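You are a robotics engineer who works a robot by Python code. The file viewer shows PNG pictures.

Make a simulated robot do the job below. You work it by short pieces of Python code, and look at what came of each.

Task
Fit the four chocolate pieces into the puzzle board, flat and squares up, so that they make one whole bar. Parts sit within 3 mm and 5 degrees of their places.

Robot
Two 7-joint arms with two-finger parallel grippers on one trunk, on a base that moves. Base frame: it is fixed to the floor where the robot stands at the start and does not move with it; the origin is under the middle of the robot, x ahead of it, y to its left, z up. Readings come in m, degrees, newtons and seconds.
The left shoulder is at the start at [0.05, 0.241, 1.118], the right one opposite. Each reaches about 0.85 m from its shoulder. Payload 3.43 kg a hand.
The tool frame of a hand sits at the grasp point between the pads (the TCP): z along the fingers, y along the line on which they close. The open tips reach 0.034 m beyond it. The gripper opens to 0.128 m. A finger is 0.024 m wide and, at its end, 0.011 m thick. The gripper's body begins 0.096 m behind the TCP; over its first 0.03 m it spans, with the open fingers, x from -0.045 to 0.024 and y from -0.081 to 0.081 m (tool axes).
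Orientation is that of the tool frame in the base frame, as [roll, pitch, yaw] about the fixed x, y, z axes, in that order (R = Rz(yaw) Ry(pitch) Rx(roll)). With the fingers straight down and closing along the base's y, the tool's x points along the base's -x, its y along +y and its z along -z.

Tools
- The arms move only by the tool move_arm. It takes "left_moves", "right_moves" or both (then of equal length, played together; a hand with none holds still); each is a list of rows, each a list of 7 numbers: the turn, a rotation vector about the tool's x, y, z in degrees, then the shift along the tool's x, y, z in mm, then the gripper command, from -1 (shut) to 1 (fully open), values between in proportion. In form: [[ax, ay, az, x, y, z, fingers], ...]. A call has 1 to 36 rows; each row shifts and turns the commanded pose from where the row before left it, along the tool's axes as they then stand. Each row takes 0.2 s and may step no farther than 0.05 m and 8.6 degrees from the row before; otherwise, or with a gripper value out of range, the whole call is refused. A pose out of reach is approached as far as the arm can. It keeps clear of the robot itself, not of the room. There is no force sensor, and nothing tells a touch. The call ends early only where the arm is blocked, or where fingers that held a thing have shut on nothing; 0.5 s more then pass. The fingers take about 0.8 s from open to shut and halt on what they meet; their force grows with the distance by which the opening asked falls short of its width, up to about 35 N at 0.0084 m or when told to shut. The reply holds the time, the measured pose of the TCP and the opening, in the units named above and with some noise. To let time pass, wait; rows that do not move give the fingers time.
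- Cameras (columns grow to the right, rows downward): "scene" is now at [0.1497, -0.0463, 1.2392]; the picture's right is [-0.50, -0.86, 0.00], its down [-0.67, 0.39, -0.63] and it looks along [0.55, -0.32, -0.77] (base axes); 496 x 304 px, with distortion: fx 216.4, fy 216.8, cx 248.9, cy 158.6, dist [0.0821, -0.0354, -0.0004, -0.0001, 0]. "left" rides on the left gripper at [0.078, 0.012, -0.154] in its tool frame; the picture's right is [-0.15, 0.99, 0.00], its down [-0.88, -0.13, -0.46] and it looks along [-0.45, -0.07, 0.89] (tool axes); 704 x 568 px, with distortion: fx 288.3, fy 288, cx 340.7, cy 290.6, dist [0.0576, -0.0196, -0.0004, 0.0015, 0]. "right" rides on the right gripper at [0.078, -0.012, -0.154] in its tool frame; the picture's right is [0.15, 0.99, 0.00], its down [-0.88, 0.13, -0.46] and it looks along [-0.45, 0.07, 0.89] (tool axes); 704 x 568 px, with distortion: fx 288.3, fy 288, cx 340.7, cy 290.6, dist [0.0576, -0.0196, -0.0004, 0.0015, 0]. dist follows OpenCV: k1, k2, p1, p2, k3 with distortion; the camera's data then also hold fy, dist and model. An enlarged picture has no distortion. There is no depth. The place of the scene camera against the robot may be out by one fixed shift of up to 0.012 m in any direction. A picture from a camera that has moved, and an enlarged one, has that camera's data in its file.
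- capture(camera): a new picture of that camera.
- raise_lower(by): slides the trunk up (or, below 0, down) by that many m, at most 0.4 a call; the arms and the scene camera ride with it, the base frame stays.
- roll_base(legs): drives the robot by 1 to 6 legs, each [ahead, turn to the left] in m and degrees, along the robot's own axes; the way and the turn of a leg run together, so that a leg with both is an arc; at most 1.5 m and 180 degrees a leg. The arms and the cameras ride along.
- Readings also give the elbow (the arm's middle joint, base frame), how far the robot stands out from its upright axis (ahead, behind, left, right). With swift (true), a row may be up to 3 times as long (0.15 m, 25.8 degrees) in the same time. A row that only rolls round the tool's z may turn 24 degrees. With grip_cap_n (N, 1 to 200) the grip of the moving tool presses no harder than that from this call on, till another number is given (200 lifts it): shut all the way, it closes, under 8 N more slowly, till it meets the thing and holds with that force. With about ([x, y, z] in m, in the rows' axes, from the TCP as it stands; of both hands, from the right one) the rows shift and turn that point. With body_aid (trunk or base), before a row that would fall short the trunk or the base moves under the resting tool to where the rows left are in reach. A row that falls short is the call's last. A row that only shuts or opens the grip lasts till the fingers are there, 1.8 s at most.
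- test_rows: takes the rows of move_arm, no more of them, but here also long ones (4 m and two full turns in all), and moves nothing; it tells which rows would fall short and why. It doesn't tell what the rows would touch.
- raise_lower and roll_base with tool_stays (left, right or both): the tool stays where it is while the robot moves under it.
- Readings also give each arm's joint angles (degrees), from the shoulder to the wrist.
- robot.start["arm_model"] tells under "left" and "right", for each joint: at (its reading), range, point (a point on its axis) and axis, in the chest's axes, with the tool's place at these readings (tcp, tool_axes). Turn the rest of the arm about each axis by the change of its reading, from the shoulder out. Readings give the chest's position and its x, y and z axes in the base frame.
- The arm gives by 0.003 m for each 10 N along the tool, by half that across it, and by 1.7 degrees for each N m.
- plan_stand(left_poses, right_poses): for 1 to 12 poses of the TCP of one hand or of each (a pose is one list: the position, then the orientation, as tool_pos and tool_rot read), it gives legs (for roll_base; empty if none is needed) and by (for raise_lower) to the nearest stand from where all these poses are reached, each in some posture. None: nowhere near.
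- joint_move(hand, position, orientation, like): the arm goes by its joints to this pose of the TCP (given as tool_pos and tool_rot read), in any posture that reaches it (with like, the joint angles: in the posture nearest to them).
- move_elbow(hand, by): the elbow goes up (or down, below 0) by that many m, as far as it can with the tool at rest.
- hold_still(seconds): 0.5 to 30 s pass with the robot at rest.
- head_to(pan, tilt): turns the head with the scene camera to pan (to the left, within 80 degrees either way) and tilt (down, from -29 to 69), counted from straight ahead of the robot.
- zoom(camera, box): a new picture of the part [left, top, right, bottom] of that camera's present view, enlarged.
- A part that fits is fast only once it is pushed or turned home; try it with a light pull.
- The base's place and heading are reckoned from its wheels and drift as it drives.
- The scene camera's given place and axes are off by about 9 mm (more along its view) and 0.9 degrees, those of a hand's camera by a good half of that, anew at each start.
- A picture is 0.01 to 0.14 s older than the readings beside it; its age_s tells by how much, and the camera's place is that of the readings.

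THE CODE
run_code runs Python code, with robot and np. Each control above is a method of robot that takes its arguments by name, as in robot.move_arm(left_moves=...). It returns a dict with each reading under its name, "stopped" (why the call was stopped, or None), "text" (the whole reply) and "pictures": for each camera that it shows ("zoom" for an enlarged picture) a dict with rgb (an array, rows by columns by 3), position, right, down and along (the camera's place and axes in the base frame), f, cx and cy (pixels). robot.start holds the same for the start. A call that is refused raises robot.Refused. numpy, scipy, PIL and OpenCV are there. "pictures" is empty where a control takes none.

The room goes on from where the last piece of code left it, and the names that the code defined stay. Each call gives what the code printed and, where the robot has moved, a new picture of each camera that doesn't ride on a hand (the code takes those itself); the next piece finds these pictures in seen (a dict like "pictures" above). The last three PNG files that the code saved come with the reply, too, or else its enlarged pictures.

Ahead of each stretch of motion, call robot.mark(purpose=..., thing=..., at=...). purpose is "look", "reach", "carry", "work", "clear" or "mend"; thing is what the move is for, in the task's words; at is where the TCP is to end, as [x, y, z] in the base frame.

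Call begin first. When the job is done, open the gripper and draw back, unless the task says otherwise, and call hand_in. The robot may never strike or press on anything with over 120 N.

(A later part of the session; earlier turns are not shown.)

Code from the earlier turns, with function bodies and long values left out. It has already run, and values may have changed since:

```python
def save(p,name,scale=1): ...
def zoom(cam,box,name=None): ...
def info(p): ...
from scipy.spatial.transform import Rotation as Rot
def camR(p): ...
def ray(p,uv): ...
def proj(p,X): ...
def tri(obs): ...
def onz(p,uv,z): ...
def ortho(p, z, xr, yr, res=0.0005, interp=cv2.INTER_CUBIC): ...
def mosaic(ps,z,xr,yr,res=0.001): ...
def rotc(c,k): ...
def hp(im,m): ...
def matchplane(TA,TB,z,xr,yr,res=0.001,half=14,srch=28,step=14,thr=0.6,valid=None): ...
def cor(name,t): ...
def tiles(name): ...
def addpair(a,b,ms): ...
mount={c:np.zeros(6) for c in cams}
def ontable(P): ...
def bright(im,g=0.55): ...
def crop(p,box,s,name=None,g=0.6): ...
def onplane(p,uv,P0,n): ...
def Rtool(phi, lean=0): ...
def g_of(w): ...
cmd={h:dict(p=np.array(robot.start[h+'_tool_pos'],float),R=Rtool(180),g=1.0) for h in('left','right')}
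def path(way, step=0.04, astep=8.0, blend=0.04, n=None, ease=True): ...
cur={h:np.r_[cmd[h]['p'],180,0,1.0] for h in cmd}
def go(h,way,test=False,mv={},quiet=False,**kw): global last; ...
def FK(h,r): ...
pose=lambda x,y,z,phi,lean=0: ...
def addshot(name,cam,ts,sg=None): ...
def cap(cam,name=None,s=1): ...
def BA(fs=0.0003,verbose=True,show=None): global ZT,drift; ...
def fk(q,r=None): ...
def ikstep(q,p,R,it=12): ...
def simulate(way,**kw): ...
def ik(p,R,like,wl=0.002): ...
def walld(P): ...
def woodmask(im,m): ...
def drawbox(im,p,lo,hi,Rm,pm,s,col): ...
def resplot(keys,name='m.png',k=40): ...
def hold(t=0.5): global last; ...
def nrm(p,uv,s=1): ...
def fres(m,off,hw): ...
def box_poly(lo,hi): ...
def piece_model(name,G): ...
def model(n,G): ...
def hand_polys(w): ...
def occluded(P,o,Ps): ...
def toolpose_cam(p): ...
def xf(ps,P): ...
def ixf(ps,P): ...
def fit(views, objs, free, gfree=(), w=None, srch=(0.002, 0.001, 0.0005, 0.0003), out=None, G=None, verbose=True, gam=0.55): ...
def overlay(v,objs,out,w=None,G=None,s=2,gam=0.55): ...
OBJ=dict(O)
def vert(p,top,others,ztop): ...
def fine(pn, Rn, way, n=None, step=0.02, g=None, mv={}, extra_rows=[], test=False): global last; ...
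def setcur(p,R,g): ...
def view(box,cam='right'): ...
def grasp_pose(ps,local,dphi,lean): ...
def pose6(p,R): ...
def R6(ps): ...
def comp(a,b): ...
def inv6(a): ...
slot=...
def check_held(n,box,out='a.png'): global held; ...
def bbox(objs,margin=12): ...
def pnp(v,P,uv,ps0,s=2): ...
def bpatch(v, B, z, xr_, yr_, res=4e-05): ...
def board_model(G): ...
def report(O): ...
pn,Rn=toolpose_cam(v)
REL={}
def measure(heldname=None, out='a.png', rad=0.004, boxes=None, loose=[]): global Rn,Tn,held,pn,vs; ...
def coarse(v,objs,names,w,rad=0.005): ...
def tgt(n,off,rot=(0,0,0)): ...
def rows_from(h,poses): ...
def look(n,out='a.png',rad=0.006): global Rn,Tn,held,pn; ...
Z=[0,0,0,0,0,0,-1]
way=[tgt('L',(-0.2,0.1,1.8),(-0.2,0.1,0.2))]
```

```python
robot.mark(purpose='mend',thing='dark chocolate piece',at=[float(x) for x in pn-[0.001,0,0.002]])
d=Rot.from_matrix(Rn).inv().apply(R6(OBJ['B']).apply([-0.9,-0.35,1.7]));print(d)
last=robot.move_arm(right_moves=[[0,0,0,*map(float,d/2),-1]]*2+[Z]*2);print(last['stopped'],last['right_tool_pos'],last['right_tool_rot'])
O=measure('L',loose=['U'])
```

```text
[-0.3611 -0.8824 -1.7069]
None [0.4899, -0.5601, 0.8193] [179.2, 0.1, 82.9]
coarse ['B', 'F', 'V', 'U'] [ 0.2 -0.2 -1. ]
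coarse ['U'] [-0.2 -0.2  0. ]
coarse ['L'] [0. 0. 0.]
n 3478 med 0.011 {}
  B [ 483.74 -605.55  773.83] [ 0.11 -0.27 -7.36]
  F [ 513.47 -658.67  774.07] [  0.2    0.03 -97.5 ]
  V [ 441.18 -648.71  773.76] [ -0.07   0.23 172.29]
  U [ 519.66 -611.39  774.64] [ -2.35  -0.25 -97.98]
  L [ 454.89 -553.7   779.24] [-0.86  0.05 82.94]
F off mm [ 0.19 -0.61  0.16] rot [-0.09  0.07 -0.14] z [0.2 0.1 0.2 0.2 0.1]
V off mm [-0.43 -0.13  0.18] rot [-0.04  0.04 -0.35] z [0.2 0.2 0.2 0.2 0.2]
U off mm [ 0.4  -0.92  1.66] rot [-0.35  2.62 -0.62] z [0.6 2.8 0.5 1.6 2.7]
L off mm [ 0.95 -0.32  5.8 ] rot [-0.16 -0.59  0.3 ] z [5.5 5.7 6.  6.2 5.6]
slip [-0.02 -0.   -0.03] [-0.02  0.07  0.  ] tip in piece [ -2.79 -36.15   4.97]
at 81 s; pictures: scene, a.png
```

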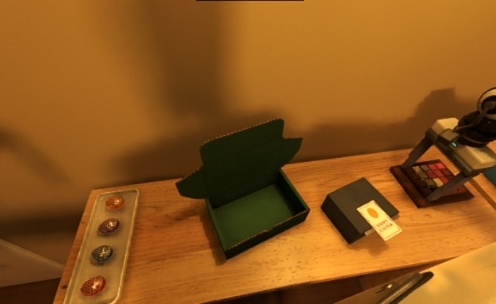

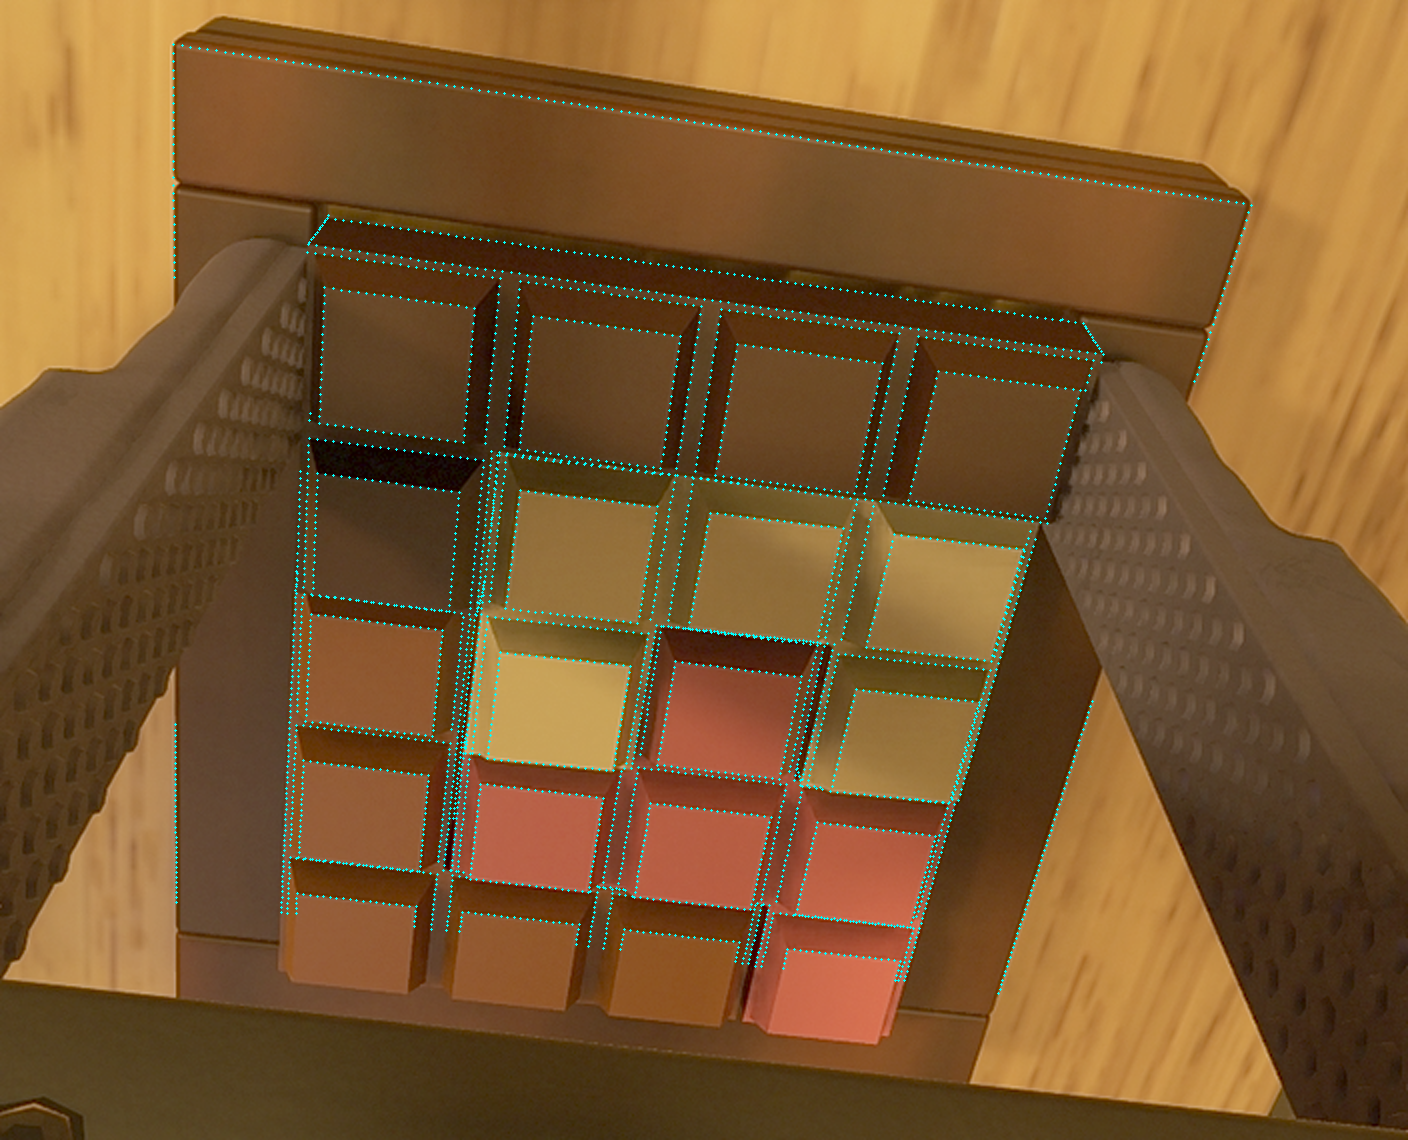

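```python
def nudge(dxyz,nz=2):
    global last
    d=Rot.from_matrix(Rn).inv().apply(R6(OBJ['B']).apply(dxyz))
    last=robot.move_arm(right_moves=[[0,0,0,*map(float,d/2),-1]]*2+[Z]*nz);print(last['stopped'],last['right_tool_pos'],last['right_tool_rot'])
nudge([-0.2,0.2,1.6],3)
O=measure('L',loose=['U'],out=None);save(np.zeros((8,8,3),np.uint8),'n.png')
```

```text
None [0.4897, -0.5598, 0.8193] [179.4, 0.3, 82.7]
coarse ['B', 'F', 'V', 'U'] [-1.   1.8  0. ]
coarse ['U'] [-0.5  0.5  0. ]
coarse ['L'] [0. 0. 0.]
n 3578 med 0.011 {}
  B [ 482.79 -604.25  773.46] [ 0.03 -0.24 -7.26]
  F [ 512.62 -657.26  773.78] [  0.17  -0.03 -97.4 ]
  V [ 440.3  -647.5   773.48] [  0.01   0.21 172.42]
  U [ 518.76 -609.96  773.8 ] [ -0.1   -0.16 -97.91]
  L [ 453.72 -552.2   778.9 ] [-0.72  0.2  82.69]
F off mm [ 0.19 -0.56  0.19] rot [-0.06  0.07 -0.14] z [0.2 0.2 0.2 0.2 0.2]
V off mm [-0.44 -0.14  0.19] rot [-0.04  0.03 -0.32] z [0.2 0.2 0.2 0.2 0.2]
U off mm [ 0.41 -0.84  0.29] rot [-0.19  0.34 -0.65] z [0.2 0.5 0.1 0.3 0.4]
L off mm [ 0.77 -0.27  5.83] rot [-0.23 -0.48 -0.05] z [5.6 5.8 6.  6.2 5.7]
slip [0.01 0.01 0.02] [ 0.03  0.   -0.01] tip in piece [ -2.79 -36.16   4.97]
at 82 s; pictures: scene, n.png
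```

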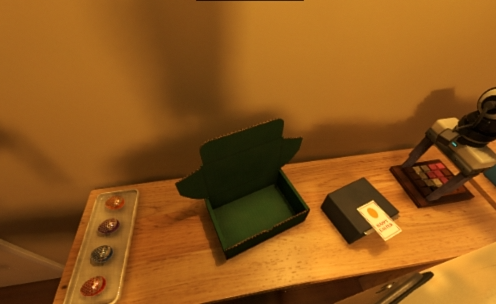

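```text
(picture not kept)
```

```python
nudge([-0.7,0.1,0.5],3)
O=measure('L',loose=['U'],out=None);save(np.zeros((8,8,3),np.uint8),'n.png')
```

```text
None [0.4884, -0.5603, 0.8201] [179.5, 0.2, 82.8]
coarse ['B', 'F', 'V', 'U'] [-0.5 -0.3  1. ]
coarse ['U'] [0. 0. 0.]
coarse ['L'] [0. 0. 0.]
n 3736 med 0.012 {}
  B [ 482.41 -604.7   774.36] [ 0.01 -0.24 -7.24]
  F [ 512.25 -657.71  774.7 ] [  0.16  -0.07 -97.38]
  V [ 439.93 -648.21  774.44] [  0.04   0.18 172.74]
  U [ 518.37 -610.4   774.62] [  0.11  -0.02 -97.89]
  L [ 452.8  -553.28  780.23] [-0.59  0.13 82.83]
F off mm [ 0.19 -0.57  0.19] rot [-0.08  0.08 -0.14] z [0.2 0.2 0.2 0.2 0.2]
V off mm [-0.5  -0.3   0.22] rot [-0.05  0.05 -0.02] z [0.2 0.2 0.2 0.2 0.2]
U off mm [ 0.4  -0.85  0.16] rot [-0.03  0.12 -0.65] z [0.1 0.2 0.1 0.2 0.2]
L off mm [ 0.34 -0.89  6.2 ] rot [-0.13 -0.35  0.07] z [6.  6.2 6.3 6.5 6.1]
slip [-0.02 -0.01 -0.04] [-0.03  0.    0.  ] tip in piece [ -2.77 -36.15   4.99]
at 83 s; pictures: scene, n.png
```

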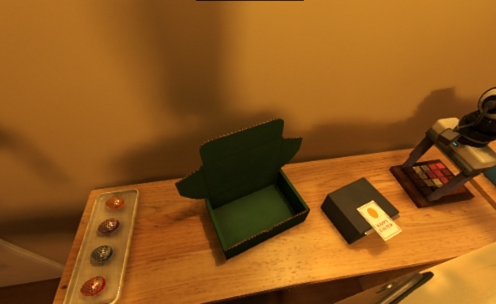

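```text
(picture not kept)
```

```python
robot.mark(purpose='carry',thing='dark chocolate piece',at=[float(x) for x in pn-[0,0,0.0045]])
nudge([0,0.1,-1.5],2)
O=measure('L',loose=['U'],out=None);save(np.zeros((8,8,3),np.uint8),'n.png')
```

```text
None [0.4881, -0.5601, 0.8198] [179.4, 0.3, 82.8]
coarse ['B', 'F', 'V', 'U'] [ 1.  -1.2  0. ]
coarse ['U'] [0. 0. 0.]
coarse ['L'] [0. 0. 0.]
n 3714 med 0.011 {}
  B [ 483.45 -605.83  774.59] [-0.03 -0.19 -7.23]
  F [ 513.33 -658.83  774.9 ] [  0.06  -0.1  -97.37]
  V [ 441.   -649.41  774.77] [  0.05   0.09 172.84]
  U [ 519.38 -611.52  774.84] [ -0.07  -0.12 -97.64]
  L [ 453.6  -554.31  780.1 ] [-0.64  0.27 82.74]
F off mm [ 0.21 -0.56  0.18] rot [-0.07  0.13 -0.14] z [0.2 0.1 0.2 0.2 0.2]
V off mm [-0.49 -0.34  0.25] rot [-0.03  0.1   0.06] z [0.3 0.3 0.3 0.2 0.2]
U off mm [ 0.3  -0.95  0.22] rot [-0.1   0.26 -0.41] z [0.1 0.4 0.1 0.2 0.3]
L off mm [ 0.08 -0.88  5.9 ] rot [-0.24 -0.45 -0.03] z [5.7 5.8 6.  6.2 5.8]
slip [0.   0.01 0.01] [ 0.01  0.   -0.  ] tip in piece [ -2.78 -36.15   4.98]
at 84 s; pictures: scene, n.png
```

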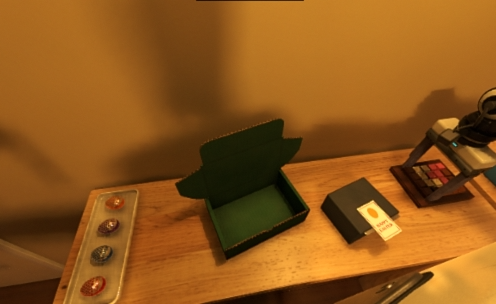

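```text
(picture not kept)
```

```python
p=cap('right');m=mount['right'];R=camR(p);q=dict(p);q['position']=p['position']+R@m[:3];q['right'],q['down'],q['along']=(R@Rot.from_rotvec(m[3:]).as_matrix()).T
P=[];print(ixf(OBJ['B'],q['position'])*1000)
for sx in(1,-1):
    u=proj(q,xf(OBJ['B'],np.array([sx*0.048,0.058,0.006])))[0];vv=view([int(u[0]-50),int(u[1]-40),int(u[0]+50),int(u[1]+40)])
    vv['rgb']=bright(vv['rgb'],0.8)
    P.append(bpatch(vv,OBJ['B'],0.006,(.038,.058) if sx>0 else (-.058,-.038),(.048,.068)))
save(np.hstack(P),'a.png',1.5)
vS=view([395,150,478,205],'scene');save(bright(vS['rgb']),'s.png',3)
```

```text
[-12.2095 121.0094 191.4819]
at 84 s; pictures: a.png, s.png
```

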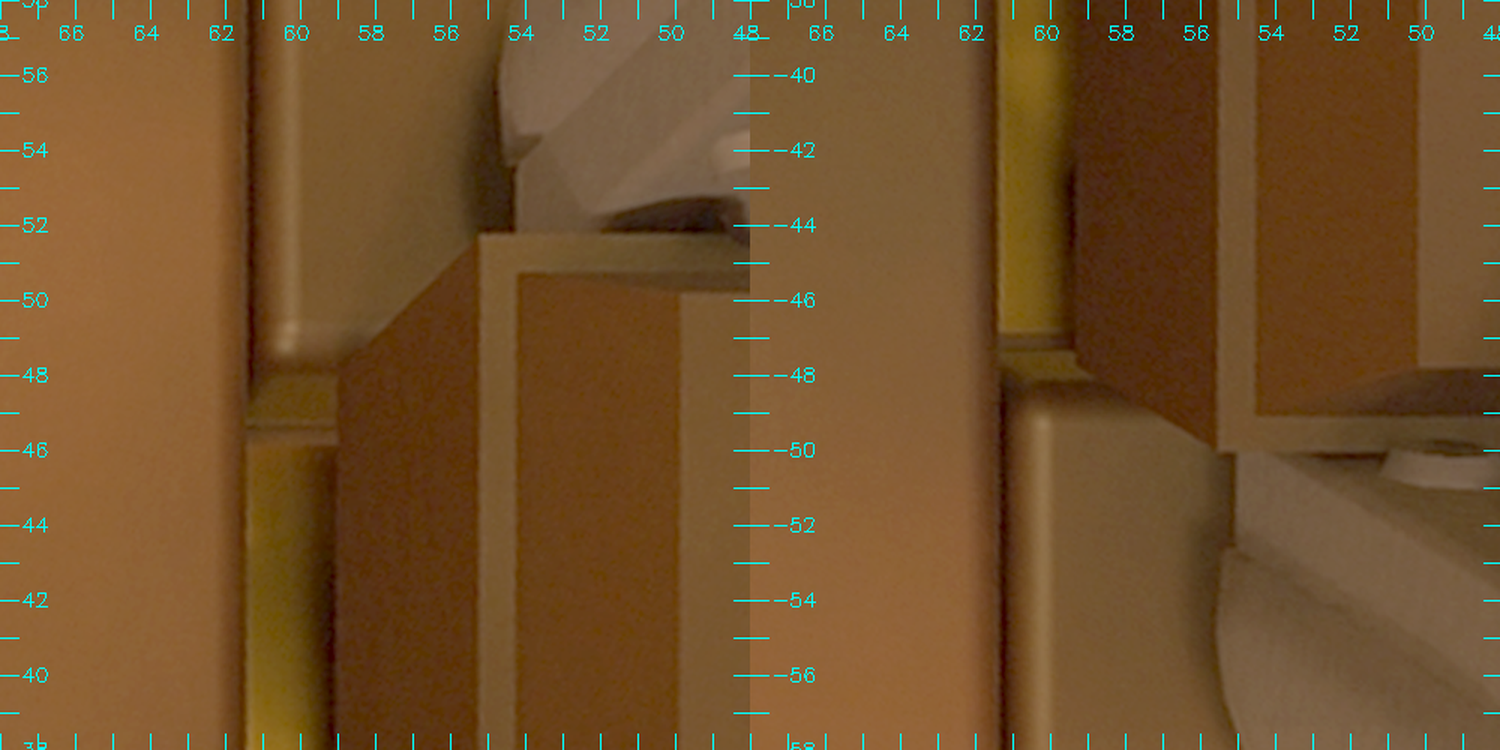

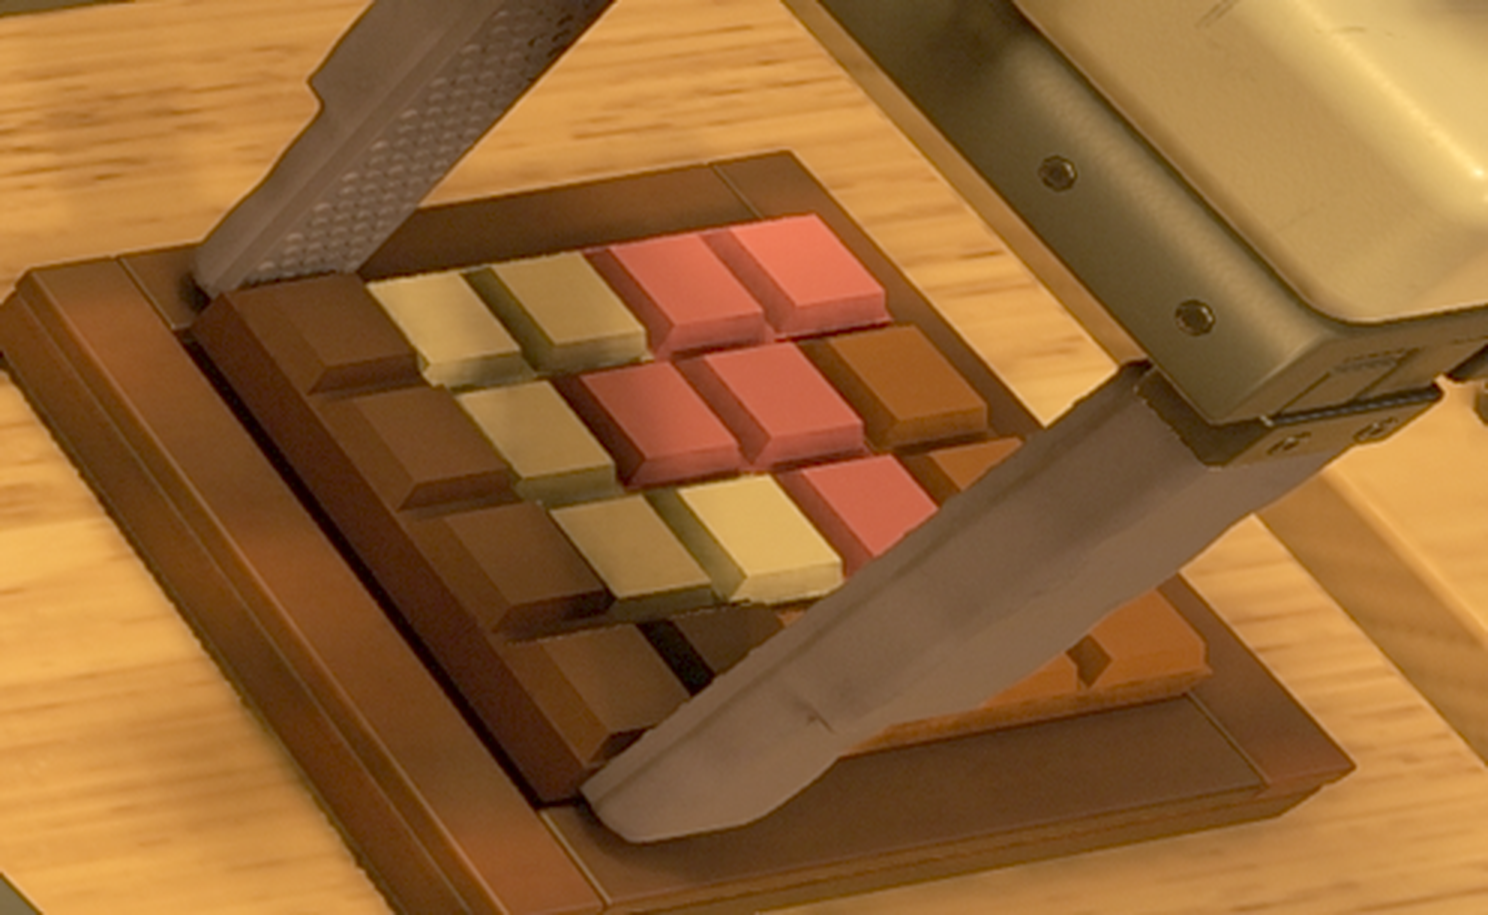

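```python
nudge([-0.25,0.5,-1.5],2)
O=measure('L',loose=['U'],out=None);save(np.zeros((8,8,3),np.uint8),'n.png')
```

```text
None [0.4891, -0.5597, 0.8191] [179.3, 0.4, 82.5]
coarse ['B', 'F', 'V', 'U'] [-1.2  1.   0. ]
coarse ['U'] [ 0.  -0.2  0. ]
coarse ['L'] [0. 0. 0.]
n 3564 med 0.011 {}
  B [ 482.14 -605.05  774.23] [ 0.   -0.17 -7.33]
  F [ 511.91 -658.1   774.53] [  0.09  -0.07 -97.45]
  V [ 439.59 -648.58  774.35] [  0.03   0.13 172.75]
  U [ 518.   -610.75  774.77] [ -1.01  -0.5  -97.78]
  L [ 452.65 -553.11  779.32] [-0.79  0.43 82.44]
F off mm [ 0.19 -0.57  0.19] rot [-0.07  0.08 -0.13] z [0.2 0.2 0.2 0.2 0.2]
V off mm [-0.51 -0.37  0.21] rot [-0.03  0.04  0.08] z [0.2 0.2 0.2 0.2 0.2]
U off mm [ 0.26 -0.89  0.8 ] rot [-0.49  1.18 -0.46] z [0.4 1.4 0.2 0.7 1.2]
L off mm [ 0.28 -0.58  5.54] rot [-0.43 -0.61 -0.23] z [5.2 5.4 5.7 6.  5.4]
slip [-0.01 -0.   -0.02] [-0.    0.01  0.01] tip in piece [ -2.78 -36.15   5.01]
at 85 s; pictures: scene, n.png
```

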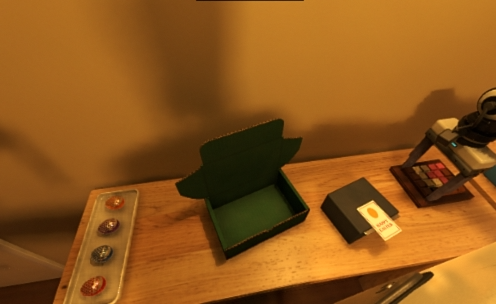

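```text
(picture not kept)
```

```python
w=last['right_gripper_width']
print('far pad corner in U frame',[ixf(OBJ['U'],pn+Rn@np.array([-0.012,s*w/2,0.034]))*1000 for s in(1,-1)])
robot.mark(purpose='mend',thing='dark chocolate piece',at=[float(x) for x in pn])
nudge([-0.1,0.1,2.3],3)
O=measure('L',loose=['U'],out=None);save(np.zeros((8,8,3),np.uint8),'n.png')
```

```text
far pad corner in U frame [array([-33.6916,  10.6603,  11.2518]), array([-33.457 , -83.8952,   8.3593])]
None [0.4888, -0.5596, 0.8196] [179.6, 0.3, 82.5]
coarse ['B', 'F', 'V', 'U'] [ 0.5 -0.3  1. ]
coarse ['U'] [-0.2  0.3  0. ]
coarse ['L'] [0. 0. 0.]
n 3641 med 0.011 {}
  B [ 482.79 -605.42  775.46] [ 0.01 -0.18 -7.28]
  F [ 512.59 -658.45  775.75] [  0.09  -0.07 -97.41]
  V [ 440.27 -648.99  775.56] [  0.03   0.13 172.79]
  U [ 518.52 -610.81  775.74] [ -0.02  -0.12 -97.57]
  L [ 452.77 -553.27  781.3 ] [-0.47  0.26 82.53]
F off mm [ 0.18 -0.57  0.18] rot [-0.08  0.09 -0.14] z [0.2 0.2 0.2 0.2 0.2]
V off mm [-0.52 -0.37  0.2 ] rot [-0.04  0.04  0.07] z [0.2 0.2 0.2 0.2 0.2]
U off mm [ 0.04 -0.7   0.22] rot [-0.13  0.2  -0.29] z [0.2 0.3 0.1 0.2 0.3]
L off mm [-0.22 -0.37  6.11] rot [-0.28 -0.29 -0.19] z [5.9 6.1 6.2 6.3 6.1]
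slip [0.03 0.   0.03] [ 0.   -0.04 -0.  ] tip in piece [ -2.8  -36.15   4.97]
at 86 s; pictures: scene, n.png
```

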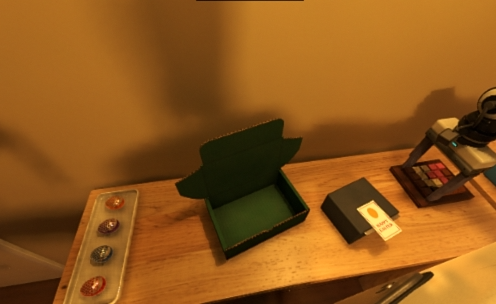

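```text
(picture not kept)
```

```python
robot.mark(purpose='clear',thing='dark chocolate piece',at=[float(x) for x in pn])
g=round(g_of(0.108),4);last=robot.move_arm(right_moves=[[0,0,0,0,0,0,g]]);cmd['right']['g']=g;print(last['stopped'],last['right_gripper_width'],last['time'])
REL['L']=slot['L']+[0,-0.0002,0,0,0,0]
O=measure(loose=['L','U'])
vS=view([395,150,478,205],'scene');save(bright(vS['rgb']),'s.png',3)
```

```text
None 0.1087 86.8
coarse ['B', 'F', 'V', 'U', 'L'] [0.5 0.8 0. ]
coarse ['L'] [-0.2 -0.2  0. ]
coarse ['U'] [0.5 0.  0. ]
n 3910 med 0.012 {}
  B [ 483.37 -604.89  775.37] [-0.03 -0.11 -7.24]
  F [ 513.23 -657.88  775.66] [  0.02  -0.1  -97.38]
  V [ 440.89 -648.48  775.55] [  0.06   0.05 172.84]
  U [ 519.57 -610.29  775.55] [  0.05   0.08 -97.81]
  L [ 453.33 -552.75  775.44] [-0.1   0.13 82.55]
F off mm [ 0.19 -0.55  0.2 ] rot [-0.07  0.09 -0.14] z [0.2 0.2 0.2 0.2 0.2]
V off mm [-0.51 -0.36  0.21] rot [-0.03  0.06  0.08] z [0.2 0.2 0.2 0.2 0.2]
U off mm [ 0.58 -0.56  0.16] rot [ 0.1   0.06 -0.57] z [0.1 0.2 0.2 0.2 0.2]
L off mm [-0.23 -0.37  0.17] rot [-0.1   0.01 -0.21] z [0.2 0.2 0.2 0.2 0.2]
at 87 s; pictures: scene, a.png, s.png
```

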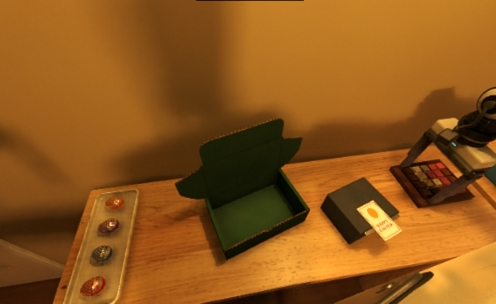

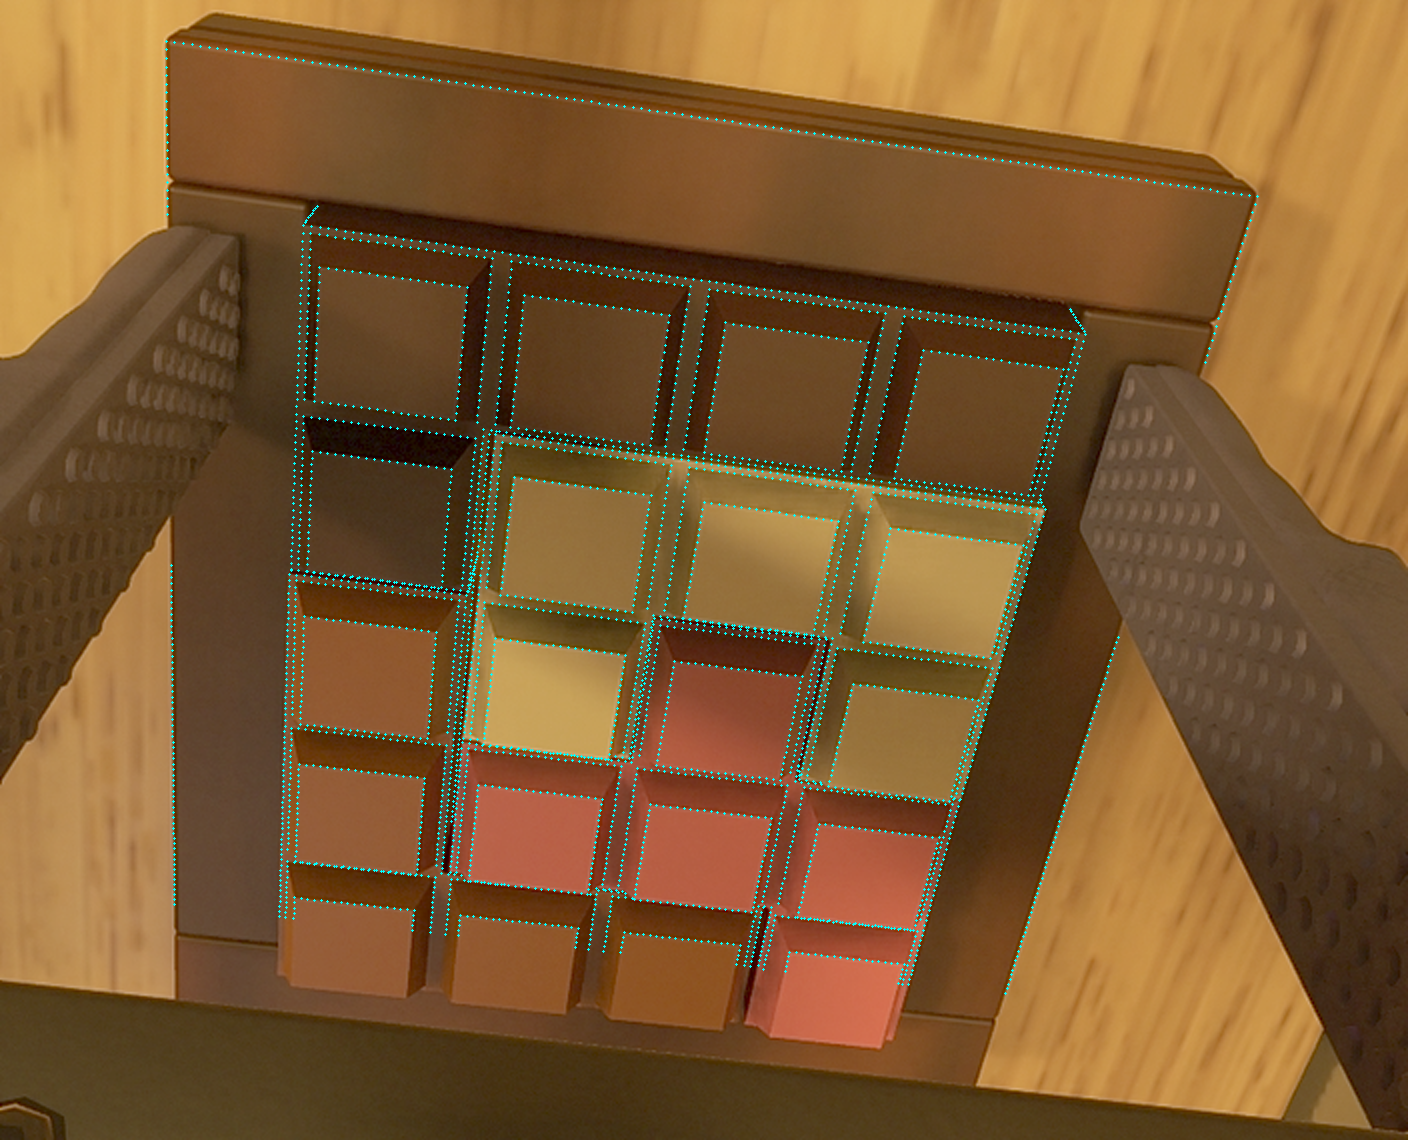

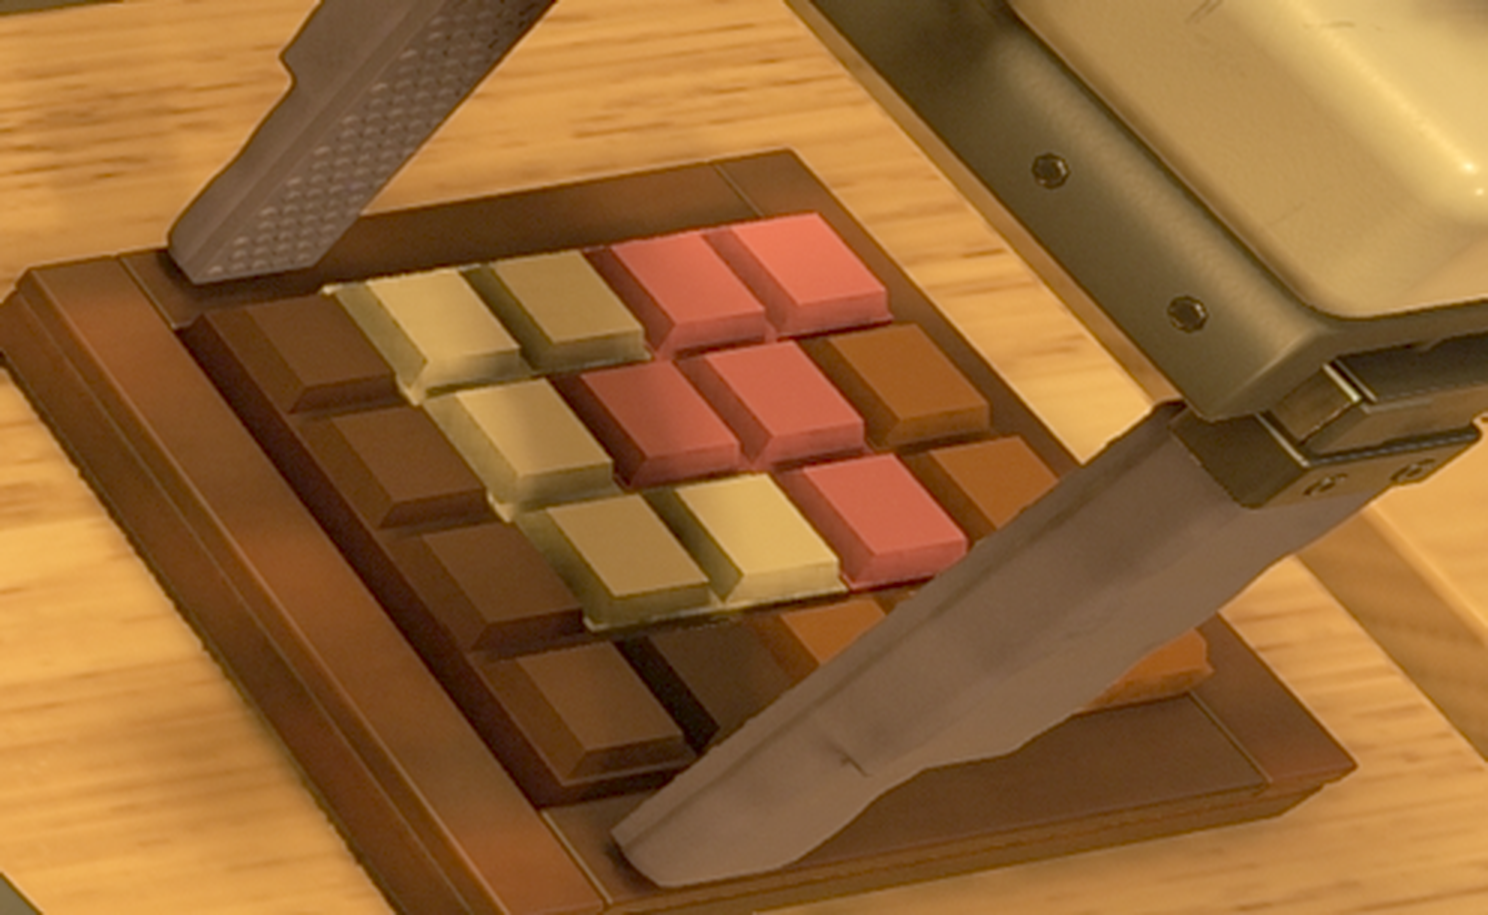

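```python
setcur(pn,Rtool(82.6,0),g)
way=[[pn[0],pn[1],0.875,82.6,0,g],[0.45,-0.55,0.98,82.6,0,g]]
robot.mark(purpose='clear',thing='puzzle board',at=[0.45,-0.55,0.98])
poses=path([cur['right']]+way,blend=0.025,step=0.04)
poses=[(p,R,g if i<2 else 1.0) for i,(p,R,_) in enumerate(poses)]
last=robot.move_arm(right_moves=rows_from('right',poses));setcur(*poses[-1]);print(last['stopped'],last['right_tool_pos'],last['right_gripper_width'])
O=measure(out=None,rad=0.006)
v=view(bbox({'B':OBJ['B']}));save(bright(v['rgb'],0.7),'a.png')
cap('scene','s.png',2);
```

```text
None [0.4495, -0.5478, 0.9785] 0.1276
coarse ['B', 'F', 'V', 'U', 'L'] [ 0.6 -0.1 -1. ]
n 5306 med 0.019 {}
  B [ 483.92 -604.86  774.95] [ 0.72 -0.13 -7.15]
  F [ 514.12 -658.13  774.2 ] [  0.11   0.02 -97.29]
  V [ 441.75 -648.81  774.1 ] [ -0.03   0.1  172.92]
  U [ 520.38 -610.51  774.29] [  0.17   0.17 -97.68]
  L [ 454.02 -553.06  774.14] [-0.15  0.13 82.6 ]
F off mm [ 0.49 -0.85 -0.51] rot [-0.7   0.02 -0.14] z [-0.2 -0.5 -0.5 -0.5 -0.8]
V off mm [-0.23 -0.63 -0.34] rot [-0.69  0.03  0.07] z [-0.2 -0.4 -0.7 -0.2 -0.2]
U off mm [ 0.85 -0.86 -0.88] rot [-0.54 -0.04 -0.54] z [-0.7 -0.8 -1.  -1.  -1. ]
L off mm [ 0.03 -0.67 -1.24] rot [-0.84 -0.02 -0.25] z [-1.3 -1.3 -1.3 -1.3 -1. ]
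at 89 s; pictures: scene, a.png, s.png
```

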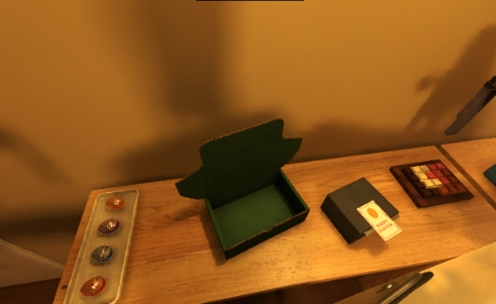

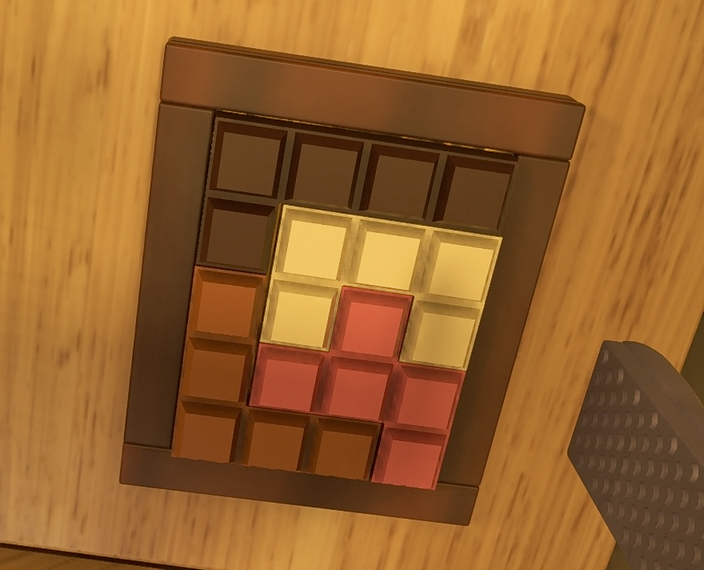

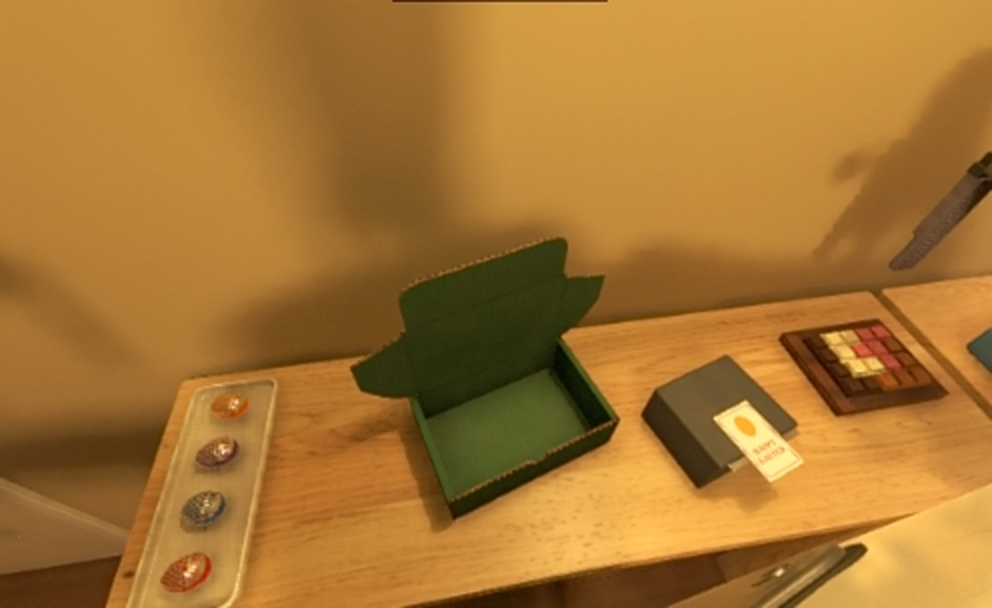

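Request:
hand_in()

```text
Handed in.
```

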